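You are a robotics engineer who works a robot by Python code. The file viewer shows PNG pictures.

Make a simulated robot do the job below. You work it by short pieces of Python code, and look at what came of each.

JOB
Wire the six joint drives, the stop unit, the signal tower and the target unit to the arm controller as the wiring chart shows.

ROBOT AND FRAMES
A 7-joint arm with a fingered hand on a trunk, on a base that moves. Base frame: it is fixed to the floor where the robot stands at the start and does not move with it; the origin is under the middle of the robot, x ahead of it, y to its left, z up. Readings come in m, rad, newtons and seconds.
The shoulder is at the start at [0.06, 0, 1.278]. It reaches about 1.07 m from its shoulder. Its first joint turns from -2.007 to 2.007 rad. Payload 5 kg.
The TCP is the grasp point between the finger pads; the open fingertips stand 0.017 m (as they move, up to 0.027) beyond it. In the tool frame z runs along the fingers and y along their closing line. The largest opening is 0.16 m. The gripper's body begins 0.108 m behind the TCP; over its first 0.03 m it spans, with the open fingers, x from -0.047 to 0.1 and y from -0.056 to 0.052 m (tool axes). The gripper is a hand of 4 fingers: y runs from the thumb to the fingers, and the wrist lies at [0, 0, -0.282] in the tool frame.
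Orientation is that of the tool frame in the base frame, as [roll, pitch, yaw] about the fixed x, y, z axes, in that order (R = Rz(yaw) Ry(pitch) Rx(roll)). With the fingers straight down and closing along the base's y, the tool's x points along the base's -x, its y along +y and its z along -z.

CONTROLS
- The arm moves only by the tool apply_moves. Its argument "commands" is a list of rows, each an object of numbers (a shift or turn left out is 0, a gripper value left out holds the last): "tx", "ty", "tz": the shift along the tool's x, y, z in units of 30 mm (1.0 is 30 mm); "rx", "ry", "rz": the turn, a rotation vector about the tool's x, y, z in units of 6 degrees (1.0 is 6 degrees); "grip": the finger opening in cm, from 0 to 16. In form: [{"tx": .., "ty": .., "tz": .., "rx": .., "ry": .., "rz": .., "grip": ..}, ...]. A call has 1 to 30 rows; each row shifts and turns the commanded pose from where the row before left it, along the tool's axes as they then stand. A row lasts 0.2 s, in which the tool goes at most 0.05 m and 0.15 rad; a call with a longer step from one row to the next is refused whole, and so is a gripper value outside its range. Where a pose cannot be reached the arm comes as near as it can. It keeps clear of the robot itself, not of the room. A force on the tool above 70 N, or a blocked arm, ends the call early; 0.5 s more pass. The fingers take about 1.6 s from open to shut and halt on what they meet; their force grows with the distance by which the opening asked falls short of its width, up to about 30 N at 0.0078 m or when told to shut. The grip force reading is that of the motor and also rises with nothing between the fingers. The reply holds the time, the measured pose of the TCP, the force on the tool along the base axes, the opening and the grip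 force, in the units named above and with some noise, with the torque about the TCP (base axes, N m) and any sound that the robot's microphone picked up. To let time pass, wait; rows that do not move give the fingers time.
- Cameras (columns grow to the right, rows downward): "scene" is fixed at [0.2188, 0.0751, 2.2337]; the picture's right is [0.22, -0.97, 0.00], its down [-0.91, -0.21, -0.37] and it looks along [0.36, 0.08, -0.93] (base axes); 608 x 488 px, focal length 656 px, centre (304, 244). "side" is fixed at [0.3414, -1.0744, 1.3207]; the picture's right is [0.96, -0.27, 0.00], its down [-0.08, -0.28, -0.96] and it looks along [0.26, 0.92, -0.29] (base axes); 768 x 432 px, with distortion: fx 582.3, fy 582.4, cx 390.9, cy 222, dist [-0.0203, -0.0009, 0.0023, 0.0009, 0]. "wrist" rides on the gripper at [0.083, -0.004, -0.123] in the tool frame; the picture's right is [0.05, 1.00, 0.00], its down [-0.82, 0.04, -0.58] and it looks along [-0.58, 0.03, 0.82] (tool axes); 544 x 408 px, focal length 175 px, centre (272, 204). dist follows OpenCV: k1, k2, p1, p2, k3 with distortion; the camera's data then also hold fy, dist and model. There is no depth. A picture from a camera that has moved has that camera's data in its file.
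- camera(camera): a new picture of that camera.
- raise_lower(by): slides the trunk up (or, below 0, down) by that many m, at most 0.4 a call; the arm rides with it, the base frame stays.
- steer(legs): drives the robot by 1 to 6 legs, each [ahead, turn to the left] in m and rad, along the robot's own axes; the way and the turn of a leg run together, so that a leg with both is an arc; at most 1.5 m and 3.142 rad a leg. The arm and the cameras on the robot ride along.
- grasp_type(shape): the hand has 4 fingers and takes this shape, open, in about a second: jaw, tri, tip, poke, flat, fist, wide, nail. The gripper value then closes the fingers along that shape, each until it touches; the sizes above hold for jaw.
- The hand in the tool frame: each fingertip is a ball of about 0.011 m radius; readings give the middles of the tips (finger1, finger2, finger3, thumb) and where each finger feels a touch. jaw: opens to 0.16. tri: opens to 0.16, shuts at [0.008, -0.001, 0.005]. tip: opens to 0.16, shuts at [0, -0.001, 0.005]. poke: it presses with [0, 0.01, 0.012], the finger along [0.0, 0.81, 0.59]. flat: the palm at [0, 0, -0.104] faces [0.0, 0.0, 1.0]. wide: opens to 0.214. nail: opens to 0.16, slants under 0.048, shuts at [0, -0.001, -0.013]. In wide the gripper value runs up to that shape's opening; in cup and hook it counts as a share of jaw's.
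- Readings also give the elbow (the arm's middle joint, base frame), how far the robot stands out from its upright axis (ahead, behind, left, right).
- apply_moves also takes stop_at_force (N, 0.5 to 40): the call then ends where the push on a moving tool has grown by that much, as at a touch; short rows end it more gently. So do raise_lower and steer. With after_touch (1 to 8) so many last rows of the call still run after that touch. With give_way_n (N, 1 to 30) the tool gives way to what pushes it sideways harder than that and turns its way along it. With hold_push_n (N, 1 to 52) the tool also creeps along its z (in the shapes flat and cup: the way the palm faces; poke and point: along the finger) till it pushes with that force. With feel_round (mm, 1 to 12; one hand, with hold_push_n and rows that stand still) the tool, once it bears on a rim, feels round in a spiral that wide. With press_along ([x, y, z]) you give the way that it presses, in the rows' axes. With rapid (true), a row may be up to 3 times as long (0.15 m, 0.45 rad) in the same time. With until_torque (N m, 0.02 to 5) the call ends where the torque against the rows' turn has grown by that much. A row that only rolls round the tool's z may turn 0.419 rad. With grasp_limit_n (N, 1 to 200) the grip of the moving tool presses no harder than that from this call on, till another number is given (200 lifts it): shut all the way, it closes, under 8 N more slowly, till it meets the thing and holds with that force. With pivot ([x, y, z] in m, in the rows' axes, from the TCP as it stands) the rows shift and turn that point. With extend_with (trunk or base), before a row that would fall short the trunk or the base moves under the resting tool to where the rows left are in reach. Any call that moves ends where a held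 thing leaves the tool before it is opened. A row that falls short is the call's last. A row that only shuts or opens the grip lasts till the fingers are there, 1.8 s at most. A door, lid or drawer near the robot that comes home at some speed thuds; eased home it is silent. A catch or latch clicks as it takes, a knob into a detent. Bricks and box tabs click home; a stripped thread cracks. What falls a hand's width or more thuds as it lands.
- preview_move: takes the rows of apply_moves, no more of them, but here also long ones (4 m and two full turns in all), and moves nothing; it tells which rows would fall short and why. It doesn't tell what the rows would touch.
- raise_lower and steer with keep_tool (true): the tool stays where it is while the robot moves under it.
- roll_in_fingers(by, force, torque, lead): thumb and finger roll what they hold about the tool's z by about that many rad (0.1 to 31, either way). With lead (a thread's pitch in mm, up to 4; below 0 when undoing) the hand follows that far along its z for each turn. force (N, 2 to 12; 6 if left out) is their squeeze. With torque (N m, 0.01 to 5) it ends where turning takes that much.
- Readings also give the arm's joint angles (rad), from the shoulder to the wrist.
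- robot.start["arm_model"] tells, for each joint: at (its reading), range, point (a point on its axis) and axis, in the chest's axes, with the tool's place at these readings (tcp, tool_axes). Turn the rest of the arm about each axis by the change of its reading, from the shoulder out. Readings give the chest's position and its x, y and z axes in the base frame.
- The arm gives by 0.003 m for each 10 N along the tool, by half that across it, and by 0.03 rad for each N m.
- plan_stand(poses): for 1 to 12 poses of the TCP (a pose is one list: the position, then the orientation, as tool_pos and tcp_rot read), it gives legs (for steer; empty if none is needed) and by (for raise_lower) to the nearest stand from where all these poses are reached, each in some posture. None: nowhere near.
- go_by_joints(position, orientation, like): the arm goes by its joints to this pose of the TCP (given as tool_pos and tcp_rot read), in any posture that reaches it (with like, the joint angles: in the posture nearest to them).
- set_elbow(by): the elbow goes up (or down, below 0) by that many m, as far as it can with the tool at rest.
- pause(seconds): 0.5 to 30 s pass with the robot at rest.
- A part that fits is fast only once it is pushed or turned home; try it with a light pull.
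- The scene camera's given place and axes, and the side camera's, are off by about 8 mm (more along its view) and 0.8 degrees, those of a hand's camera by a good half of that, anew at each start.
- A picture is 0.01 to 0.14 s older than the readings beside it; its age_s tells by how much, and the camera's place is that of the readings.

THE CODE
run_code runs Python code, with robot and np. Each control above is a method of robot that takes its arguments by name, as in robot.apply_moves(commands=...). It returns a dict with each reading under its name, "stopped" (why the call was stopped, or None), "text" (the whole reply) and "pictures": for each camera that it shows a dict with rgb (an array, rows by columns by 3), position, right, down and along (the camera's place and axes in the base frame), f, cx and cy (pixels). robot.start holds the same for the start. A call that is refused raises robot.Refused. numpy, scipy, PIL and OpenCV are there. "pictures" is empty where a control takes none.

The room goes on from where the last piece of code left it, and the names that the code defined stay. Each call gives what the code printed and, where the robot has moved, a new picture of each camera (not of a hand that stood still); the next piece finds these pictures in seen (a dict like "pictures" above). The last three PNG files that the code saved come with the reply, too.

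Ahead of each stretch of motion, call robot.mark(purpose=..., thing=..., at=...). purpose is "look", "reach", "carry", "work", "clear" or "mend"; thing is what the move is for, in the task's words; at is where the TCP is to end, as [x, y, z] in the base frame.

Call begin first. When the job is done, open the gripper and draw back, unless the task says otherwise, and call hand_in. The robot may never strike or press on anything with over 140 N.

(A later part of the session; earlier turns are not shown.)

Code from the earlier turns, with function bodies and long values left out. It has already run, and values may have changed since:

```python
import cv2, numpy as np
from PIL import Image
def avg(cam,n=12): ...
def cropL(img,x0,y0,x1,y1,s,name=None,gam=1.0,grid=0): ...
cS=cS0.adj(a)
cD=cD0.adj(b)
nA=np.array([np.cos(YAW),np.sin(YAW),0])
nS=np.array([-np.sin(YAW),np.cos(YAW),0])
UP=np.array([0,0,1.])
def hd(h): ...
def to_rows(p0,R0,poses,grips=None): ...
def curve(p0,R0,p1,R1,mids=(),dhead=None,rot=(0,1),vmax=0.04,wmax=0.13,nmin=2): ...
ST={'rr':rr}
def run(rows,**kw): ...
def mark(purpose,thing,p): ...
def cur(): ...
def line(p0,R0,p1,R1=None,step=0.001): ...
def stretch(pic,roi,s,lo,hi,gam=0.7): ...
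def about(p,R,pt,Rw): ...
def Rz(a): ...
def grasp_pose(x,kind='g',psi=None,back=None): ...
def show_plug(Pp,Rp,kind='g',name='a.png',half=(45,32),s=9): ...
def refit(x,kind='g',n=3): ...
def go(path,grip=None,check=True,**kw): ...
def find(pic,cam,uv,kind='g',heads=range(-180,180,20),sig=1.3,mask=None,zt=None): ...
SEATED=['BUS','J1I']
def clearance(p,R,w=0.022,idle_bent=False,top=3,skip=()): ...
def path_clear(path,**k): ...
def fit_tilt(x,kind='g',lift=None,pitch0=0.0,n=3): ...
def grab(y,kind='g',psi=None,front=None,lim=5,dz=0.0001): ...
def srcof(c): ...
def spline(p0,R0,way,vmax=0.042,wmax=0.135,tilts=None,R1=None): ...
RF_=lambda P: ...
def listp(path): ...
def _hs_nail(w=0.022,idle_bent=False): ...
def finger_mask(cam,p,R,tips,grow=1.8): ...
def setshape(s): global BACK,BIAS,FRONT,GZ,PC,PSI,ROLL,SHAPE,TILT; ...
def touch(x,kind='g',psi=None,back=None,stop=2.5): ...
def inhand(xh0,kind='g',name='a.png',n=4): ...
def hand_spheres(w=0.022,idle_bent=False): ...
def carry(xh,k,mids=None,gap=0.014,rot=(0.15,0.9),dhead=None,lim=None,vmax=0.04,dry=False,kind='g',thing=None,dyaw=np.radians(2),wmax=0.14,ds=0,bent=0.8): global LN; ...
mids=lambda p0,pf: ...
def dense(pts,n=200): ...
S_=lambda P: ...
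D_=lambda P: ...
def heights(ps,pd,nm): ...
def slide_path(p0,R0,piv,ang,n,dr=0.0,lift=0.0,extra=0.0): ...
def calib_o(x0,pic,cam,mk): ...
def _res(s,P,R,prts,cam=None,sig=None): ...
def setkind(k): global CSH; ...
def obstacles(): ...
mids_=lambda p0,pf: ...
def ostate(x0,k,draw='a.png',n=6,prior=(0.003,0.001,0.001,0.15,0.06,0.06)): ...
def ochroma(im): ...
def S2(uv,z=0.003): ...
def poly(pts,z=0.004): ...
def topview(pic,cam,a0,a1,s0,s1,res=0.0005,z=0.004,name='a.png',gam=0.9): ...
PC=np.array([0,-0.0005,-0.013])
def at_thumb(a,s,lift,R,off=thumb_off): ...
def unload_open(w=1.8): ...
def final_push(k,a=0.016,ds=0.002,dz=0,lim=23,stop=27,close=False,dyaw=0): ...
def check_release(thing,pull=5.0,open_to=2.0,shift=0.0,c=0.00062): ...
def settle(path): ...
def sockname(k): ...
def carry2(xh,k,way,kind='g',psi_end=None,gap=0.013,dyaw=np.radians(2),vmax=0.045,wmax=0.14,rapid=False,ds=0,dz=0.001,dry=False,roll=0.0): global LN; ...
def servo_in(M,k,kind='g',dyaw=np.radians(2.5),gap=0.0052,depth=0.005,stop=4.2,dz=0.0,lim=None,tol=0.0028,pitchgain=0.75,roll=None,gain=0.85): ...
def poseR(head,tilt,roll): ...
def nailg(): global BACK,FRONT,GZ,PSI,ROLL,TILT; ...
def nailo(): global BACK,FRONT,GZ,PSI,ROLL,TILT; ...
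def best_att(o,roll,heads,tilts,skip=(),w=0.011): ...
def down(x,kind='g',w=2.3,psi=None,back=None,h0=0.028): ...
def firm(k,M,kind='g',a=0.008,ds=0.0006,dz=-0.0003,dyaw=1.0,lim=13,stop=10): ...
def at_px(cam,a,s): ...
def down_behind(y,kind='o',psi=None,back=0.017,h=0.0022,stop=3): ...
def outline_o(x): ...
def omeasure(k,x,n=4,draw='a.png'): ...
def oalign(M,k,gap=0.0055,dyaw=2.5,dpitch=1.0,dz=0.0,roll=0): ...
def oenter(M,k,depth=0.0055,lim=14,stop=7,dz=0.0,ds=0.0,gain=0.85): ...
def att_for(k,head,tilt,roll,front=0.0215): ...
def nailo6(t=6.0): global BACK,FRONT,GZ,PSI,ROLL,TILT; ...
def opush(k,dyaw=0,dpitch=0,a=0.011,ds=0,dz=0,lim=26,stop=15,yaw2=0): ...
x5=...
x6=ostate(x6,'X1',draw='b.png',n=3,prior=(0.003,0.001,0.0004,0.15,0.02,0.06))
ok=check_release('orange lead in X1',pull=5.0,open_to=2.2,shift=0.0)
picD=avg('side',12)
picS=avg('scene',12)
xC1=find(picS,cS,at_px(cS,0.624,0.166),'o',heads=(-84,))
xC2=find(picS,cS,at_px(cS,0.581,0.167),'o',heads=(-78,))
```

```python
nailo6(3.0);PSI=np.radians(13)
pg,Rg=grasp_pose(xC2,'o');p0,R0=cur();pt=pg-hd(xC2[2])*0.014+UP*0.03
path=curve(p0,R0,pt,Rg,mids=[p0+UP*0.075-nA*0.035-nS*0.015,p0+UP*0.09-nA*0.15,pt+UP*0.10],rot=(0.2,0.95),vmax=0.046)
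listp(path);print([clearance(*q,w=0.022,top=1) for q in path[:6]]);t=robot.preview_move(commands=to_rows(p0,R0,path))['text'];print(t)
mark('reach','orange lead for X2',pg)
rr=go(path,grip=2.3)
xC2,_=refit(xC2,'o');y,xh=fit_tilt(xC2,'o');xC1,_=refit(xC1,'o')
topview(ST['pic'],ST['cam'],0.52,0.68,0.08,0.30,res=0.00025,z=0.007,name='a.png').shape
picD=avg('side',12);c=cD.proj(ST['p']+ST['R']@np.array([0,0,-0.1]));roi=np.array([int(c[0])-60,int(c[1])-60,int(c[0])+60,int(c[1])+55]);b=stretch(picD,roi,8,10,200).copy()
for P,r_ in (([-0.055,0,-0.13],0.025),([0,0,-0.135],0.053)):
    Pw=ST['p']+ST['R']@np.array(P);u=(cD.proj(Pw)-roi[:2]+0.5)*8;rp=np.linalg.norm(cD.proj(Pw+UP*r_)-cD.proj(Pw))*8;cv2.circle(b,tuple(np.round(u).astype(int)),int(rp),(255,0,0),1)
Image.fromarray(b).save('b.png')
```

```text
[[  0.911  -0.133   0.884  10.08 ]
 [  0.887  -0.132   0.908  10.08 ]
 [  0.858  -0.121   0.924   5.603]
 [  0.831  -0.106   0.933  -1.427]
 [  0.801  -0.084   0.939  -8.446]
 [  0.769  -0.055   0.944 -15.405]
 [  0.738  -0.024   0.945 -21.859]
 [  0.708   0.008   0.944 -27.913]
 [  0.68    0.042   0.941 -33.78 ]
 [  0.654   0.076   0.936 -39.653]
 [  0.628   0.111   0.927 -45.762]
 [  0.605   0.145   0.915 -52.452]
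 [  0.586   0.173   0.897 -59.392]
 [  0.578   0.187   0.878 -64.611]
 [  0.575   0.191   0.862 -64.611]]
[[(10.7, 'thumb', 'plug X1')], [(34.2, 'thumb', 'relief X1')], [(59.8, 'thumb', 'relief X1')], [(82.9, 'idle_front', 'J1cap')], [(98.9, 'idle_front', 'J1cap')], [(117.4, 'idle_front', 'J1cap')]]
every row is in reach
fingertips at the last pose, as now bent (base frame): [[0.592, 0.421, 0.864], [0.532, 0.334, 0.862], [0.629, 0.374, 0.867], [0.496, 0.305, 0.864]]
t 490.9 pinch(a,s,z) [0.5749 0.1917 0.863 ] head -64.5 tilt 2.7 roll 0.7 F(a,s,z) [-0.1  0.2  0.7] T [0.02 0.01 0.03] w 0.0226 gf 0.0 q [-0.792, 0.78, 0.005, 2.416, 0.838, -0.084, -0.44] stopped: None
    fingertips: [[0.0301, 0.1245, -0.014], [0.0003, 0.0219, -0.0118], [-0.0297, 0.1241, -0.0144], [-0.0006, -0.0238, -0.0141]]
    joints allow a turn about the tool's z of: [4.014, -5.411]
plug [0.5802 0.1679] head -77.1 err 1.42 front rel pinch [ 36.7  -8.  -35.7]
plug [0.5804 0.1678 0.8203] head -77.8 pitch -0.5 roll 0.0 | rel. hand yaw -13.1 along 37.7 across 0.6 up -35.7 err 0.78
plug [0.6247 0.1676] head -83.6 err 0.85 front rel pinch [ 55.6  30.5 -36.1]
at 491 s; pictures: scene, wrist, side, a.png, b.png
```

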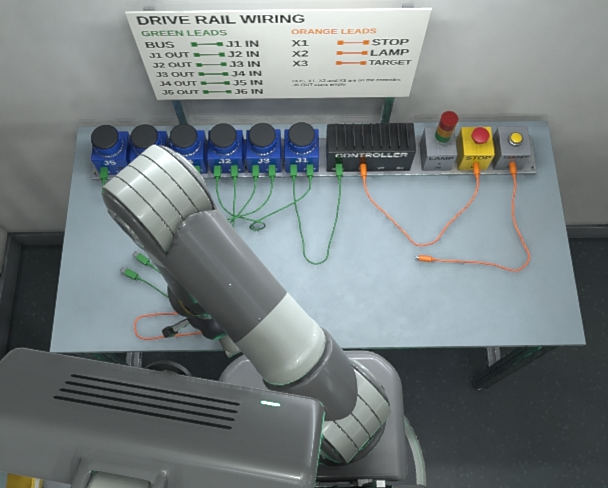

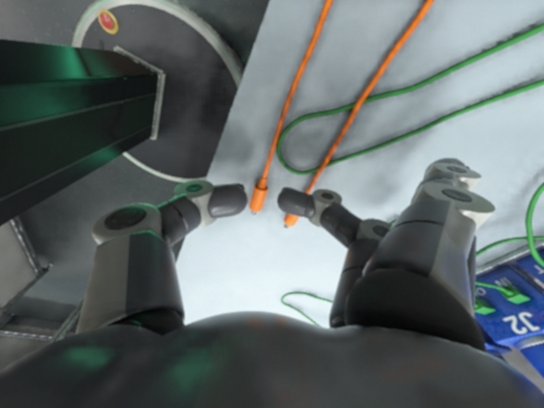

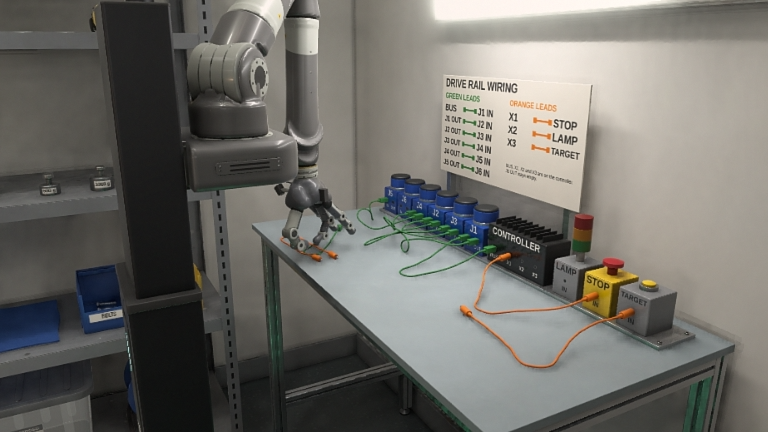

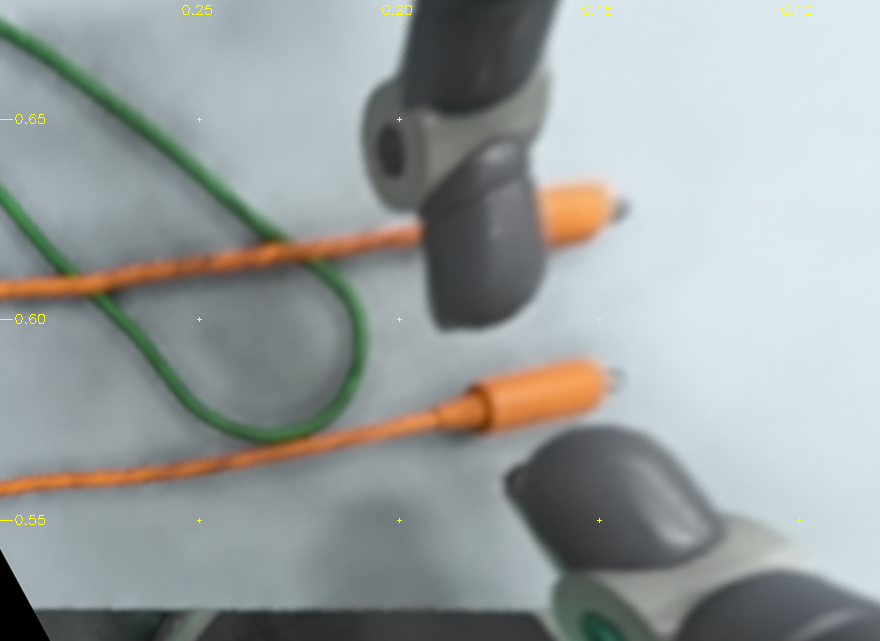

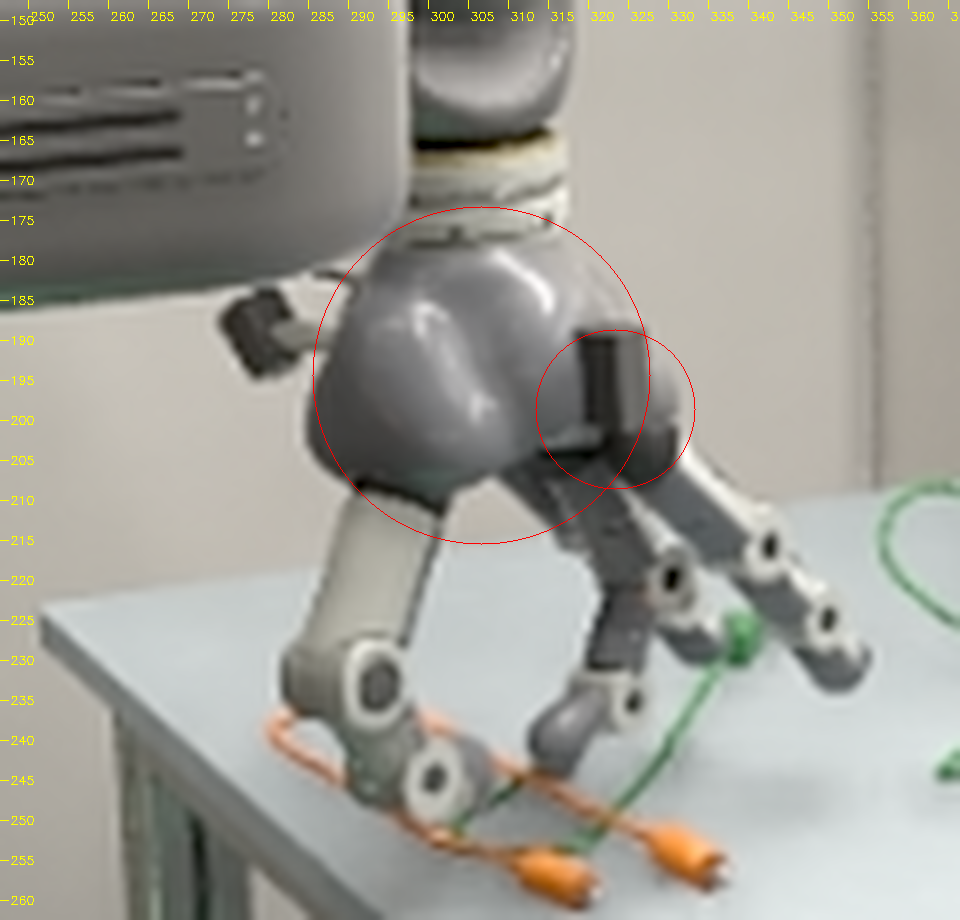

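```python
y[3]=0
rr=down_behind(y,psi=np.radians(13.5),back=0.013)
y,xh=fit_tilt(y,'o');show_plug(*ST['plug'],'o','a.png',half=(60,32),s=7)
```

```text
t 493.4 pinch(a,s,z) [0.5791 0.1764 0.8342] head -63.8 tilt 2.9 roll 1.1 F(a,s,z) [-0.4 -0.1 -0.2] T [-0.02 -0.01  0.03] w 0.0226 gf 0.1 q [-0.668, 0.876, 0.087, 2.396, 0.789, -0.211, -0.405] stopped: None
    fingertips: [[0.0301, 0.1245, -0.014], [0.0003, 0.0219, -0.0118], [-0.0297, 0.1241, -0.0144], [-0.0006, -0.0238, -0.0141]]
    joints allow a turn about the tool's z of: [4.014, -5.411]
plug [0.5804 0.1663 0.8203] head -77.6 pitch -0.5 roll 0.0 | rel. hand yaw -13.6 along 24.7 across -0.8 up -7.8 err 0.65
at 493 s; pictures: scene, wrist, side, a.png
```

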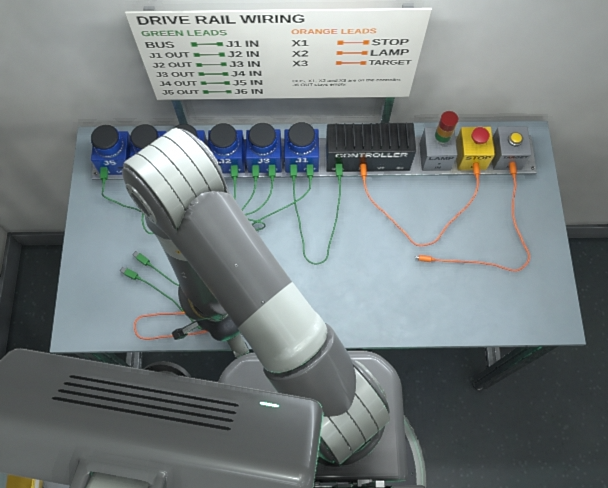

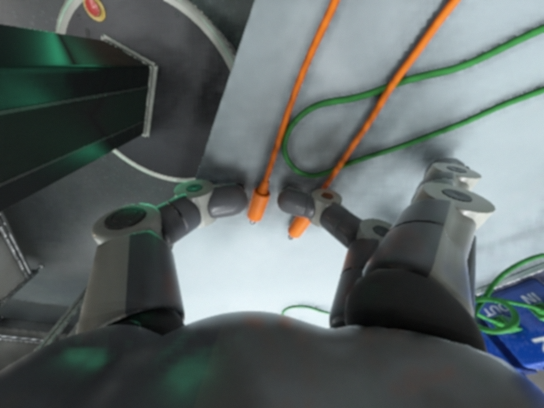

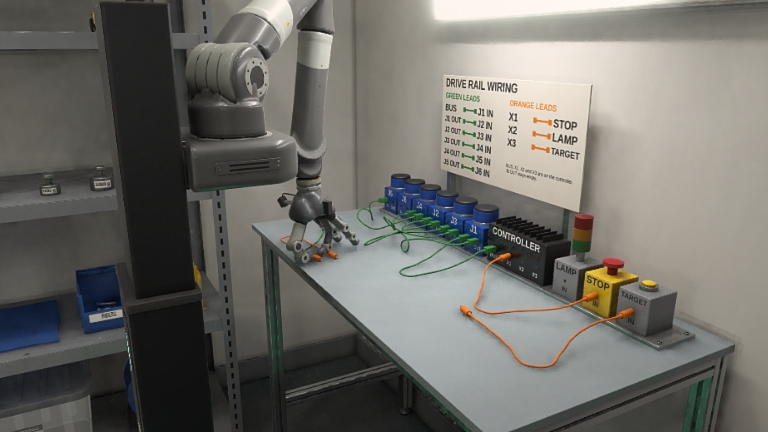

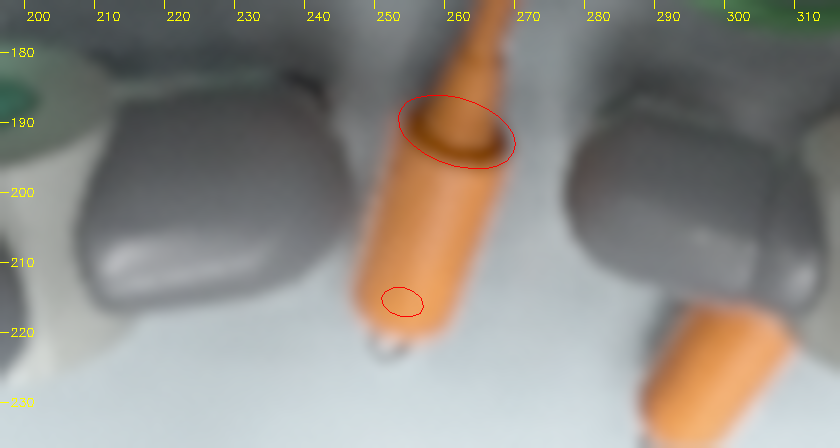

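```python
y[3]=0
xh0=grab(y,'o',psi=np.radians(13),front=0.0234,lim=5)
xh=inhand(xh0,'o');picG=ST['pic']
```

```text
t 495.0 pinch(a,s,z) [0.5791 0.1755 0.8327] head -64.6 tilt 3.2 roll 0.8 F(a,s,z) [ 0.6 -0.5  0.8] T [ 0.   -0.04 -0.03] w 0.0237 gf 0.1 q [-0.675, 0.881, 0.08, 2.391, 0.798, -0.201, -0.403] stopped: stopped in row 5: the force on the tool changed by as much as was asked; the commanded pose now lies on the row's line, as far along as the tool got
    fingertips: [[0.0301, 0.1245, -0.014], [0.0003, 0.0219, -0.0118], [-0.0297, 0.1241, -0.0144], [-0.0006, -0.0238, -0.0141]]
    touch: [-, [-0.0051, 0.0433, -0.0082], -, -]
    joints allow a turn about the tool's z of: [4.014, -5.411]
    stopped in row 5: the force on the tool changed by as much as was asked; the commanded pose now lies on the row's line, as far along as the tool got
plug [0.5802 0.1678 0.8217] head -77.4 pitch -1.6 roll 0.0 | rel. hand yaw -12.7 along 22.0 across -0.3 up -4.5 err 0.74
t 496.7 pinch(a,s,z) [0.5789 0.1778 0.8325] head -64.7 tilt 3.0 roll 1.1 F(a,s,z) [1.4 0.9 3.1] T [ 0.16 -0.26 -0.04] w 0.0099 gf 4.3 q [-0.672, 0.88, 0.087, 2.395, 0.798, -0.209, -0.398] stopped: None
    mean force: [0.42, 0.54, 1.94]
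    fingertips: [[0.0302, 0.1165, -0.0085], [-0.0008, 0.0141, -0.0127], [-0.0305, 0.1126, -0.0068], [-0.0001, -0.0188, -0.0143]]
    touch: [[0.0299, 0.1166, 0.0014], [0.0011, 0.0055, -0.0098], [-0.0298, 0.1125, 0.004], [-0.0007, -0.0082, -0.01]]
    joints allow a turn about the tool's z of: [4.014, -5.411]
in hand fwd 22.6 left -4.5 up -5.0 mm, yaw -9.7 pitch -2.7 roll -0.0 tip [32.4 -6.2 -5.5] err 0.69
at 497 s; pictures: scene, wrist, side, a.png
```

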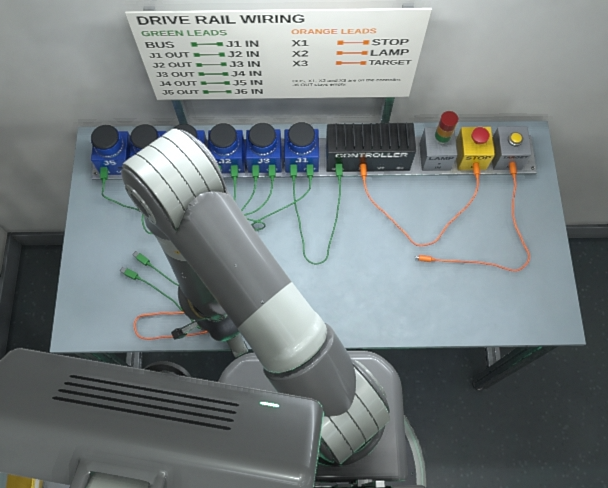

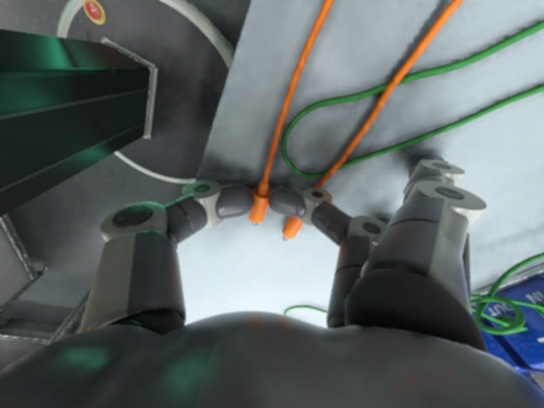

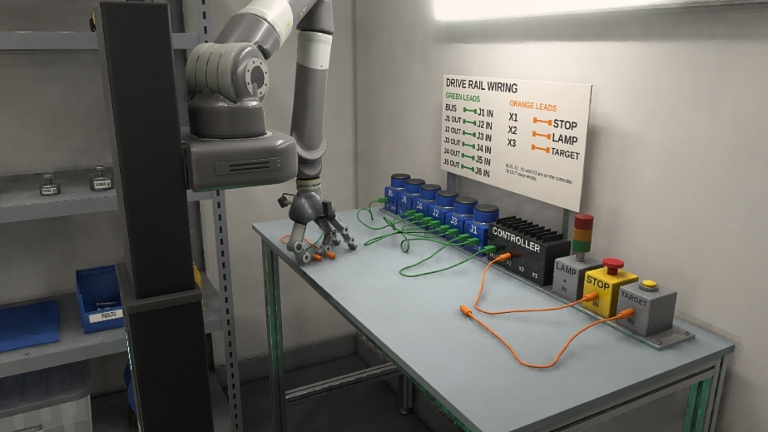

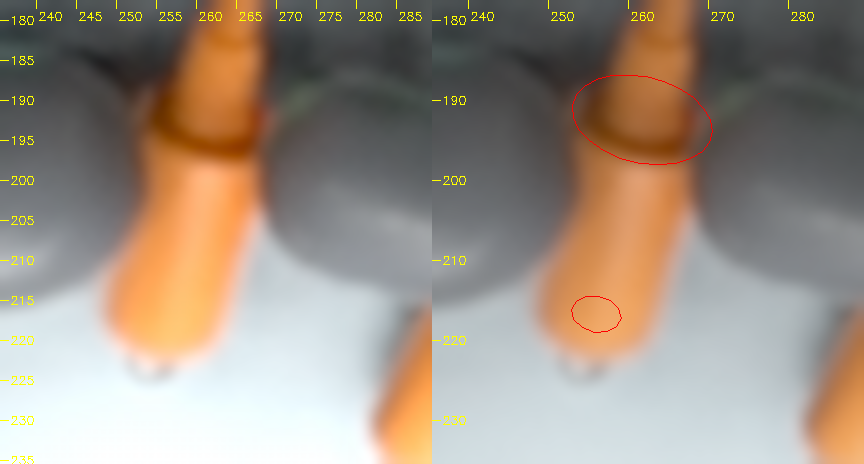

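```python
xo=np.r_[0.0226,-0.0044,-0.0050,np.radians(-9.2),np.radians(-1.5),0]
way=[(0.584,0.163,0.885,-63),(0.635,0.055,0.932,-46),(0.745,-0.085,0.938,-18),(0.845,-0.158,0.908,5),(0.880,-0.171,0.884,None)]
path=carry2(xo,'X2',way,'o',gap=0.012,dyaw=np.radians(1.5),dz=0.001,vmax=0.036,roll=17,dry=True)
print([clearance(*q,w=0.009,idle_bent=0.8,top=1) for q in path[-6:]])
if path_clear(path,w=0.012,idle_bent=0.8)[0]>3:
    M=carry2(xo,'X2',way,'o',gap=0.012,dyaw=np.radians(1.5),dz=0.001,vmax=0.036,roll=17)
    M=omeasure('X2',xo)
    roi=np.array([240,180,275,242]);Image.fromarray(np.hstack([stretch(picG,roi,12,15,230),stretch(ST['pic'],roi,12,15,230)])).save('b.png')
```

```text
20 rows, clearance (7.7, 'idle_front', 'plug BUS')
[[  0.579   0.177   0.848 -64.768]
 [  0.581   0.17    0.874 -63.834]
 [  0.59    0.148   0.898 -61.443]
 [  0.602   0.12    0.913 -56.977]
 [  0.616   0.09    0.923 -52.033]
 [  0.632   0.06    0.931 -47.289]
 [  0.649   0.031   0.936 -42.687]
 [  0.669   0.003   0.94  -37.568]
 [  0.689  -0.025   0.941 -32.099]
 [  0.712  -0.051   0.941 -26.47 ]
 [  0.736  -0.076   0.939 -20.878]
 [  0.761  -0.099   0.935 -15.277]
 [  0.788  -0.121   0.929  -9.016]
 [  0.815  -0.14    0.921  -2.485]
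 [  0.843  -0.157   0.909   3.493]
 [  0.87   -0.169   0.891   8.954]
 [  0.893  -0.172   0.876  10.312]
 [  0.9    -0.173   0.872  10.987]
 [  0.902  -0.173   0.871  11.159]
 [  0.902  -0.173   0.871  11.159]]
would fall short: row 4, 5, 6, 7 (row 4: joint 4 at its end (1 is at the shoulder); short by 0.006 m and 0.017 rad; another posture of the arm reaches the last pose; with extend_with the robot looks for a place from which the rows are in reach)
fingertips at the last pose, as now bent (base frame): [[0.846, 0.134, 0.89], [0.914, 0.059, 0.871], [0.903, 0.155, 0.893], [0.927, 0.03, 0.864]]
[[(56.7, 'idle_front', 'relief BUS')], [(32.4, 'idle_front', 'relief BUS')], [(13.2, 'idle_front', 'relief BUS')], [(8.8, 'idle_front', 'plug BUS')], [(7.7, 'idle_front', 'plug BUS')], [(7.7, 'idle_front', 'plug BUS')]]
20 rows, clearance (7.7, 'idle_front', 'plug BUS')
would fall short: row 4, 5, 6, 7 (row 4: joint 4 at its end (1 is at the shoulder); short by 0.006 m and 0.017 rad; another posture of the arm reaches the last pose; with extend_with the robot looks for a place from which the rows are in reach)
fingertips at the last pose, as now bent (base frame): [[0.846, 0.134, 0.89], [0.914, 0.059, 0.871], [0.903, 0.155, 0.893], [0.927, 0.03, 0.864]]
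free fit fwd 22.9 left -4.5 up -5.2 mm, yaw -8.8 pitch -2.0 roll 0.0 0.73
sock d [2.3  1.37] +- [4.96 2.67] 0.07 | socket - tip mm [ 359.12 -315.96   39.35] plug yaw -73.8 pitch -1.7 [(220.9, 'idle_front', 'relief J2I'), (221.3, 'idle_front', 'relief J2O')]
at 498 s; pictures: scene, wrist, side, a.png, b.png
```

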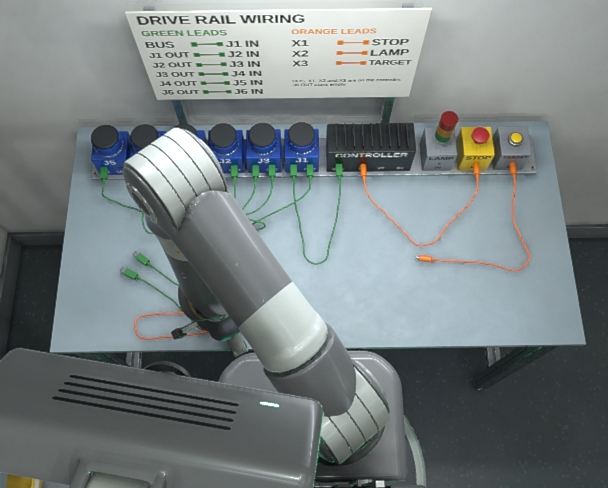

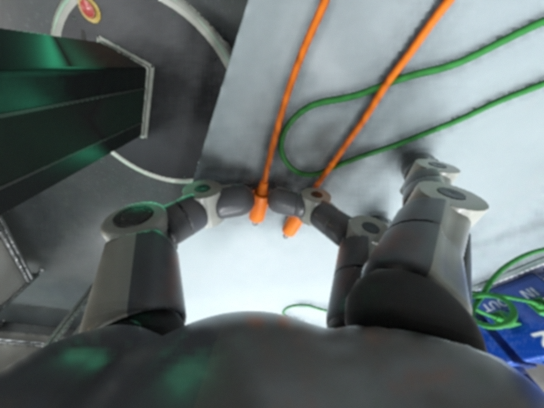

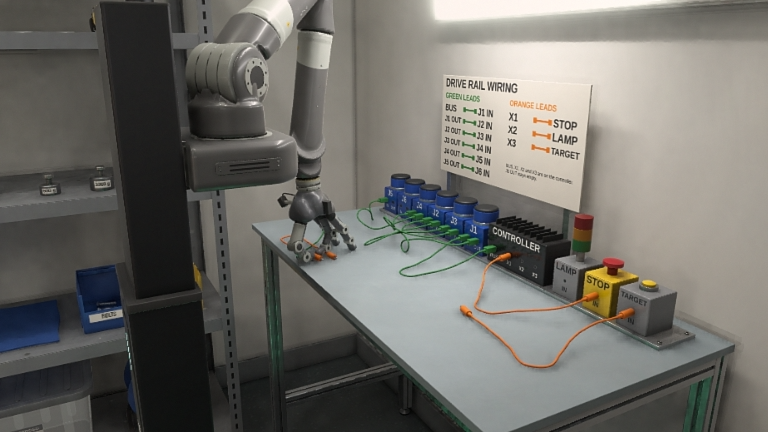

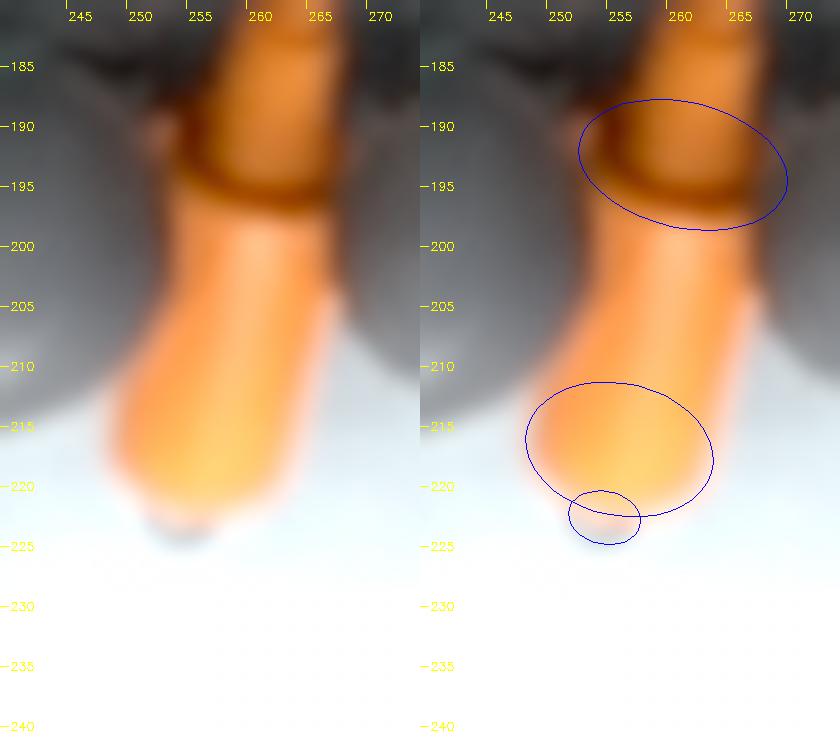

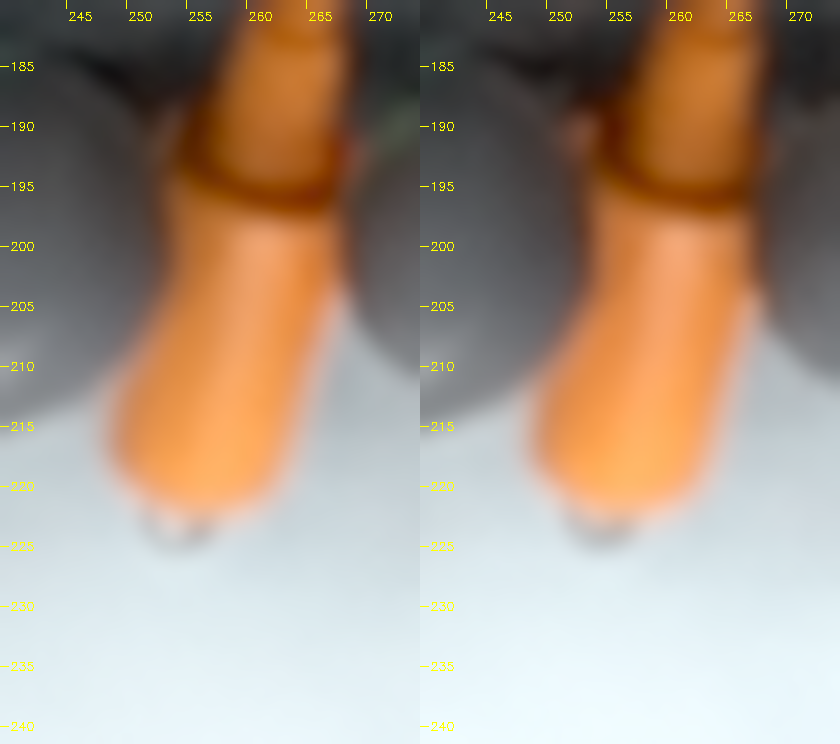

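```python
way=[(0.595,0.168,0.880,-63),(0.675,0.085,0.922,-46),(0.770,-0.065,0.932,-18),(0.848,-0.155,0.908,5),(0.880,-0.171,0.884,None)]
M=carry2(xo,'X2',way,'o',gap=0.012,dyaw=np.radians(1.5),dz=0.001,vmax=0.036,roll=17)
if M is not None:
    M=omeasure('X2',xo)
    roi=np.array([240,180,275,242]);Image.fromarray(np.hstack([stretch(picG,roi,12,15,230),stretch(ST['pic'],roi,12,15,230)])).save('b.png')
```

```text
19 rows, clearance (7.7, 'idle_front', 'plug BUS')
t 501.8 pinch(a,s,z) [ 0.9022 -0.174   0.8671] head 11.1 tilt 7.3 roll 16.1 F(a,s,z) [ 0.4 -0.3  0.7] T [-0.01 -0.01  0.01] w 0.0071 gf 2.9 q [0.757, 1.122, 0.504, 1.574, -0.461, 0.707, -2.192] stopped: None
    fingertips: [[0.0306, 0.1064, -0.0024], [-0.0003, 0.0141, -0.0114], [-0.03, 0.107, -0.0026], [-0.0006, -0.0178, -0.0143]]
    touch: [-, [0.001, 0.0063, -0.0087], -, [-0.0008, -0.0079, -0.0091]]
    joints allow a turn about the tool's z of: [6.283, -1.047]
hand fwd 23.7 left -3.8 up -6.7 mm, yaw -7.8 pitch -5.9 roll -0.0 tip [33.5 -5.2 -7.7] 1.39
sock d [0.25 0.33] +- [0.04 0.05] 1.08 | socket - tip (a,s,z) mm [10.66 -1.14  5.37] plug yaw 4.2 pitch -4.0 roll 16.5 idle gap 24.0 thumb gap 28.5
free fit fwd 23.4 left -3.9 up -6.2 mm, yaw -7.9 pitch -5.4 roll -0.0 1.34
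sock d [0.22 0.29] +- [0.04 0.05] 1.06 | socket - tip mm [11.61  0.48  3.29] plug yaw 1.6 pitch -0.1 [(1.9, 'idle_front', 'plug BUS'), (4.4, 'idle_front', 'relief BUS')]
at 502 s; pictures: scene, wrist, side, a.png, b.png
```

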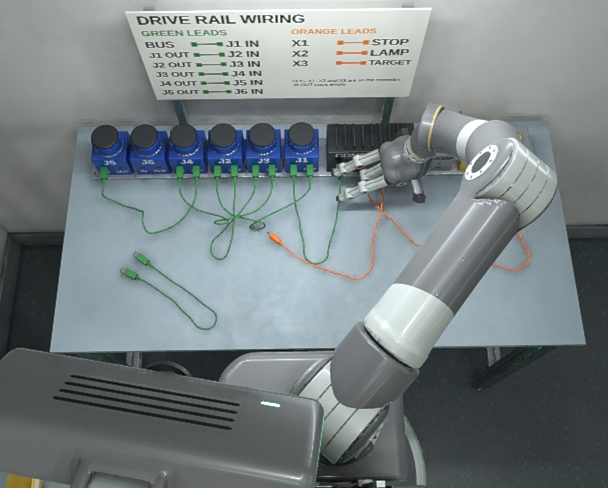

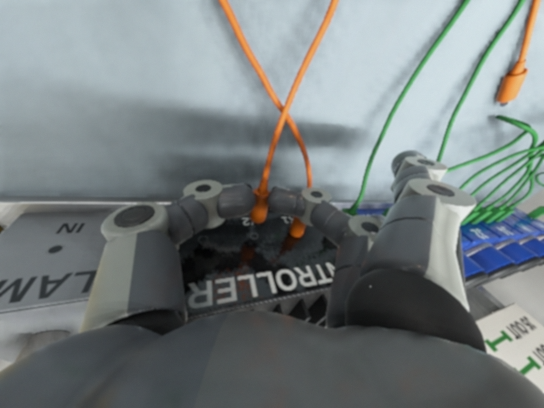

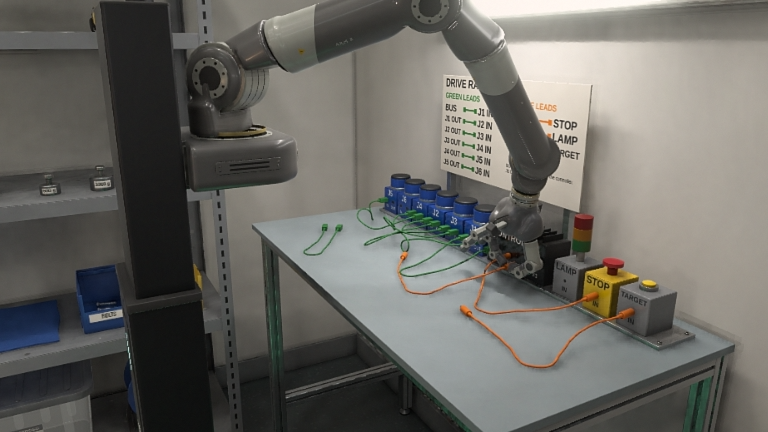

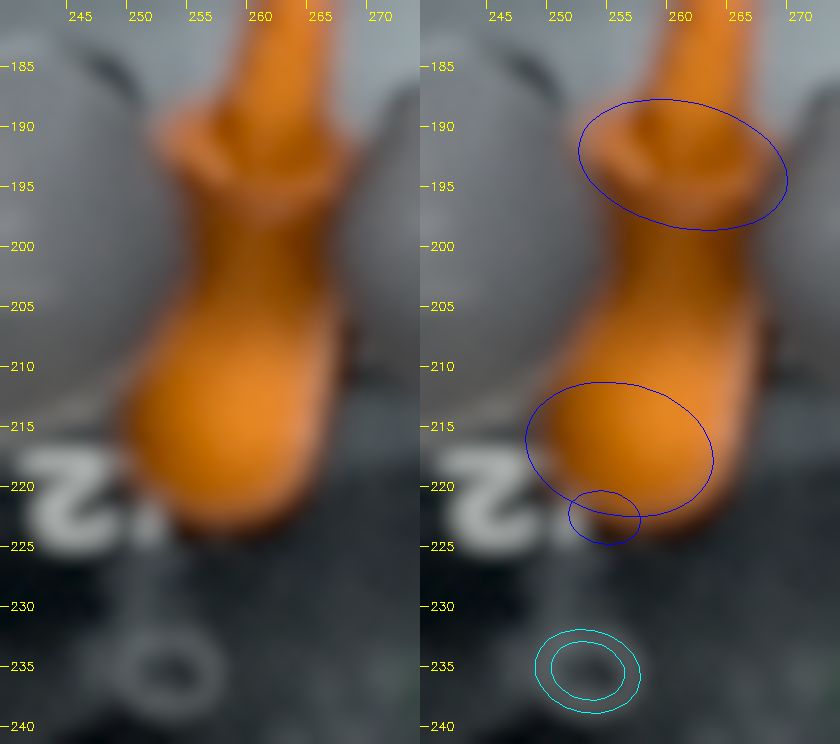

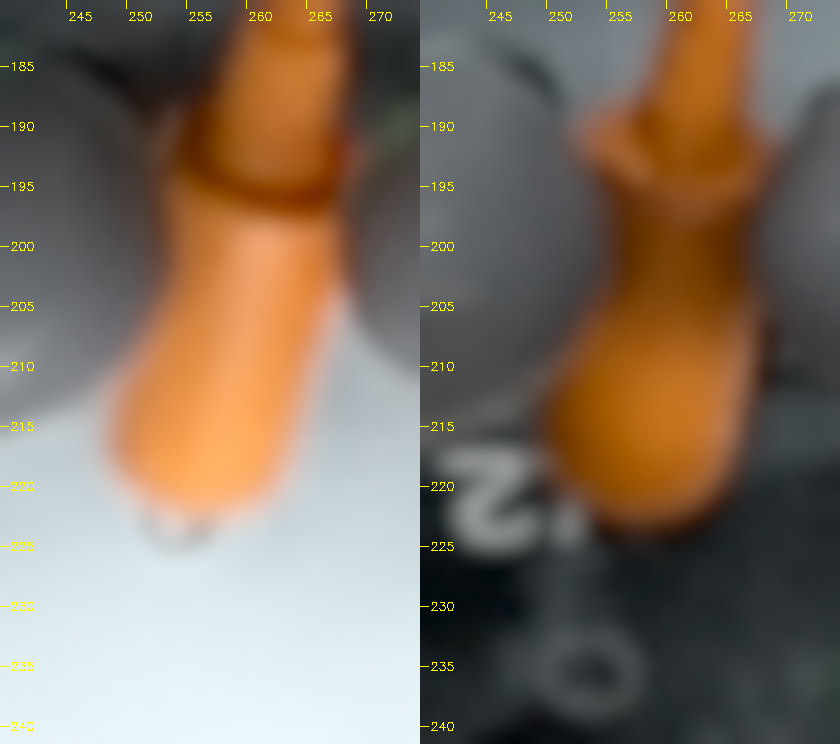

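```python
xo=np.r_[0.0234,-0.0038,-0.0063,np.radians(-7.7),np.radians(-1.0),0]
M=omeasure('X2',xo,draw=None)
M2=oalign(M,'X2',gap=0.0065,dyaw=1.5,dpitch=1.2,roll=17)
```

```text
free fit fwd 24.4 left -3.9 up -7.4 mm, yaw -8.0 pitch -4.3 roll 0.0 1.38
sock d [0.22 0.31] +- [0.04 0.05] 1.02 | socket - tip mm [10.92 -0.81  4.17] plug yaw 2.8 pitch 0.8 [(1.9, 'idle_front', 'plug BUS'), (4.4, 'idle_front', 'relief BUS')]
t 502.8 pinch(a,s,z) [ 0.9074 -0.1731  0.8707] head 9.8 tilt 7.9 roll 16.5 F(a,s,z) [ 0.1 -0.2 -1.4] T [ 0.01  0.04 -0.01] w 0.0071 gf 2.9 q [0.766, 1.117, 0.511, 1.578, -0.447, 0.696, -2.178] stopped: None
    fingertips: [[0.0299, 0.1087, -0.0032], [-0.0003, 0.0141, -0.0114], [-0.0309, 0.1099, -0.0027], [-0.0006, -0.0178, -0.0143]]
    touch: [-, [0.0009, 0.0064, -0.0082], -, [-0.0003, -0.0078, -0.009]]
    joints allow a turn about the tool's z of: [6.283, -1.047]
free fit fwd 24.4 left -3.6 up -7.7 mm, yaw -7.3 pitch -5.3 roll 0.0 1.48
sock d [-0.36  1.47] +- [0.07 0.09] 1.02 | socket - tip mm [ 6.27 -0.27  0.97] plug yaw 1.3 pitch 1.2 [(5.7, 'idle_front', 'plug BUS'), (9.5, 'idle_front', 'relief BUS')]
at 503 s; pictures: scene, wrist, side, a.png
```

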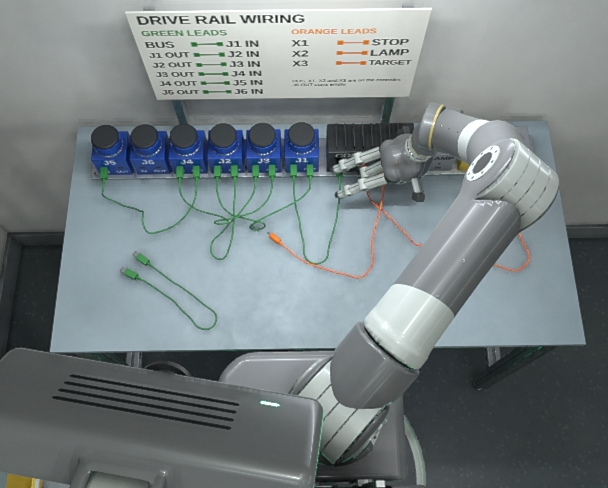

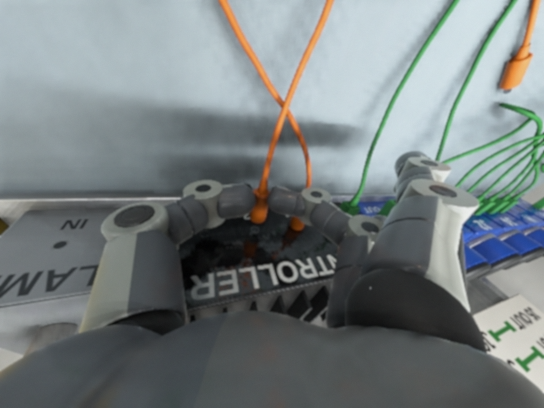

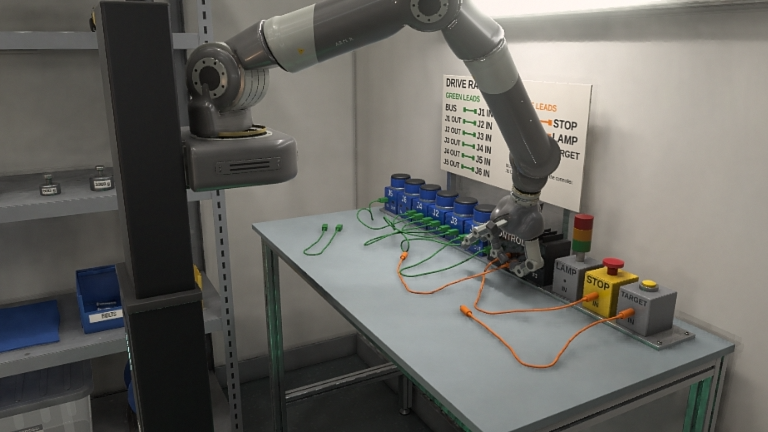

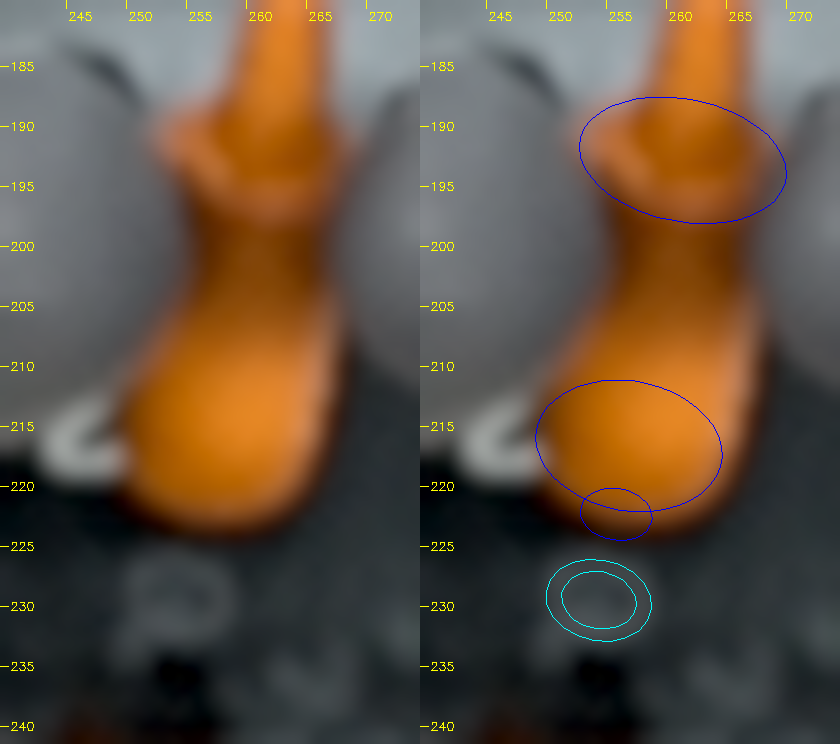

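```python
x3=oenter(M2,'X2',dz=0.0001,ds=-0.0003,depth=0.0055)
```

```text
t 504.7 pinch(a,s,z) [ 0.9169 -0.1735  0.8711] head 9.7 tilt 7.9 roll 16.6 F(a,s,z) [-5.4 -0.3  0.3] T [ 0.01 -0.05 -0.01] w 0.0068 gf 13.9 q [0.752, 1.129, 0.513, 1.541, -0.45, 0.723, -2.183] stopped: None
    fingertips: [[0.0301, 0.0936, 0.0041], [-0.0006, 0.0129, -0.0125], [-0.0301, 0.0953, 0.0043], [-0.0003, -0.0168, -0.0139]]
    touch: [-, [0.0009, 0.0052, -0.0107], -, [-0.0015, -0.0085, -0.0101]]
    joints allow a turn about the tool's z of: [6.283, -1.047]
fwd 21.2 left -4.0 up -6.4 mm, yaw -8.1 pitch -6.6 roll -0.0 err 1.43 | tip depth 1.4 ds -0.7 dz -0.1 world yaw 2.6 pitch -4.3 [(4.3, 'idle_front', 'controller'), (6.2, 'idle_front', 'plug BUS'), (6.8, 'fingerk1', 'plug X1')]
at 505 s; pictures: scene, wrist, side, b.png
```

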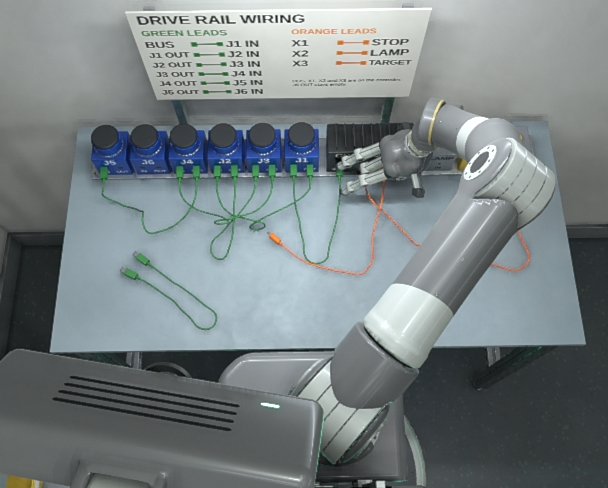

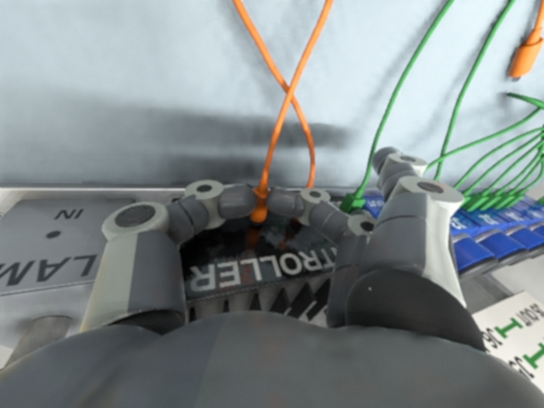

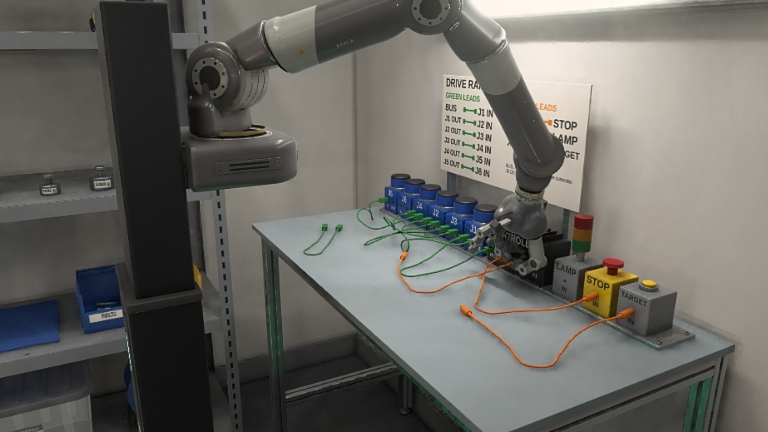

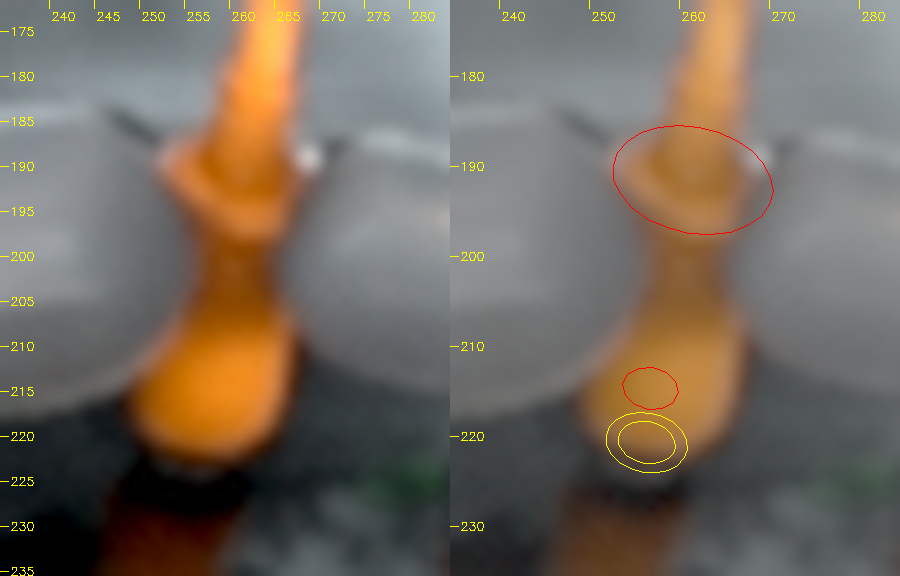

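```python
def opush2(k,a=0.0195,a1=0.005,a2=0.012,yaw=1.8,ds=0.0,dz=0.0,lim=28,stop=23):
    p0,R0=cur();mark('work','orange plug into '+k,p0+nA*0.007)
    p2,R2=about(p0,R0,p0+R0@PC,Rz(np.radians(yaw)));sh=nS*ds+UP*dz
    pa=p0+nA*a1+sh*0.3;pb=p2+nA*a2+sh;pc=p2+nA*a+sh
    rr=run(to_rows(p0,R0,line(p0,R0,pa,R0,step=0.0017)+line(pa,R0,pb,R2,step=0.0018)+line(pb,R2,pc,R2,step=0.0016)),stop_at_force=stop,grasp_limit_n=lim);print('heard',rr.get('heard'));return rr
rr=opush2('X2',ds=0.0004,dz=0.0005)
x4=ostate(xo,'X2',draw='b.png',n=3,prior=(0.003,0.001,0.0004,0.15,0.02,0.06))
```

```text
t 507.7 pinch(a,s,z) [ 0.9231 -0.1753  0.8711] head 11.1 tilt 7.8 roll 17.0 F(a,s,z) [-6.2 -3.9  1.1] T [ 0.03 -0.11 -0.06] w 0.005 gf 27.9 q [0.75, 1.148, 0.522, 1.503, -0.464, 0.759, -2.218] stopped: stopped in row 12: the force on the tool changed by as much as was asked; the commanded pose now lies on the row's line, as far along as the tool got
    fingertips: [[0.0294, 0.0938, 0.0041], [0.0, 0.012, -0.012], [-0.0301, 0.0953, 0.0043], [-0.0005, -0.0163, -0.0139]]
    touch: [-, [0.0016, 0.0054, -0.0085], [-0.0415, 0.0835, -0.03], [-0.0019, -0.0087, -0.009]]
    joints allow a turn about the tool's z of: [6.283, -1.047]
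    heard: snap
    stopped in row 12: the force on the tool changed by as much as was asked; the commanded pose now lies on the row's line, as far along as the tool got
heard snap
fwd 22.8 left -3.8 up -7.2 mm, yaw -7.2 pitch -3.5 roll -0.0 err 1.26 | tip depth 8.6 ds -0.7 dz -1.2 world yaw 3.9 pitch -1.1 [(-0.2, 'idle_front', 'controller'), (5.9, 'idle_front', 'plug BUS'), (7.1, 'fingerk1', 'plug X1')]
at 508 s; pictures: scene, wrist, side, b.png
```

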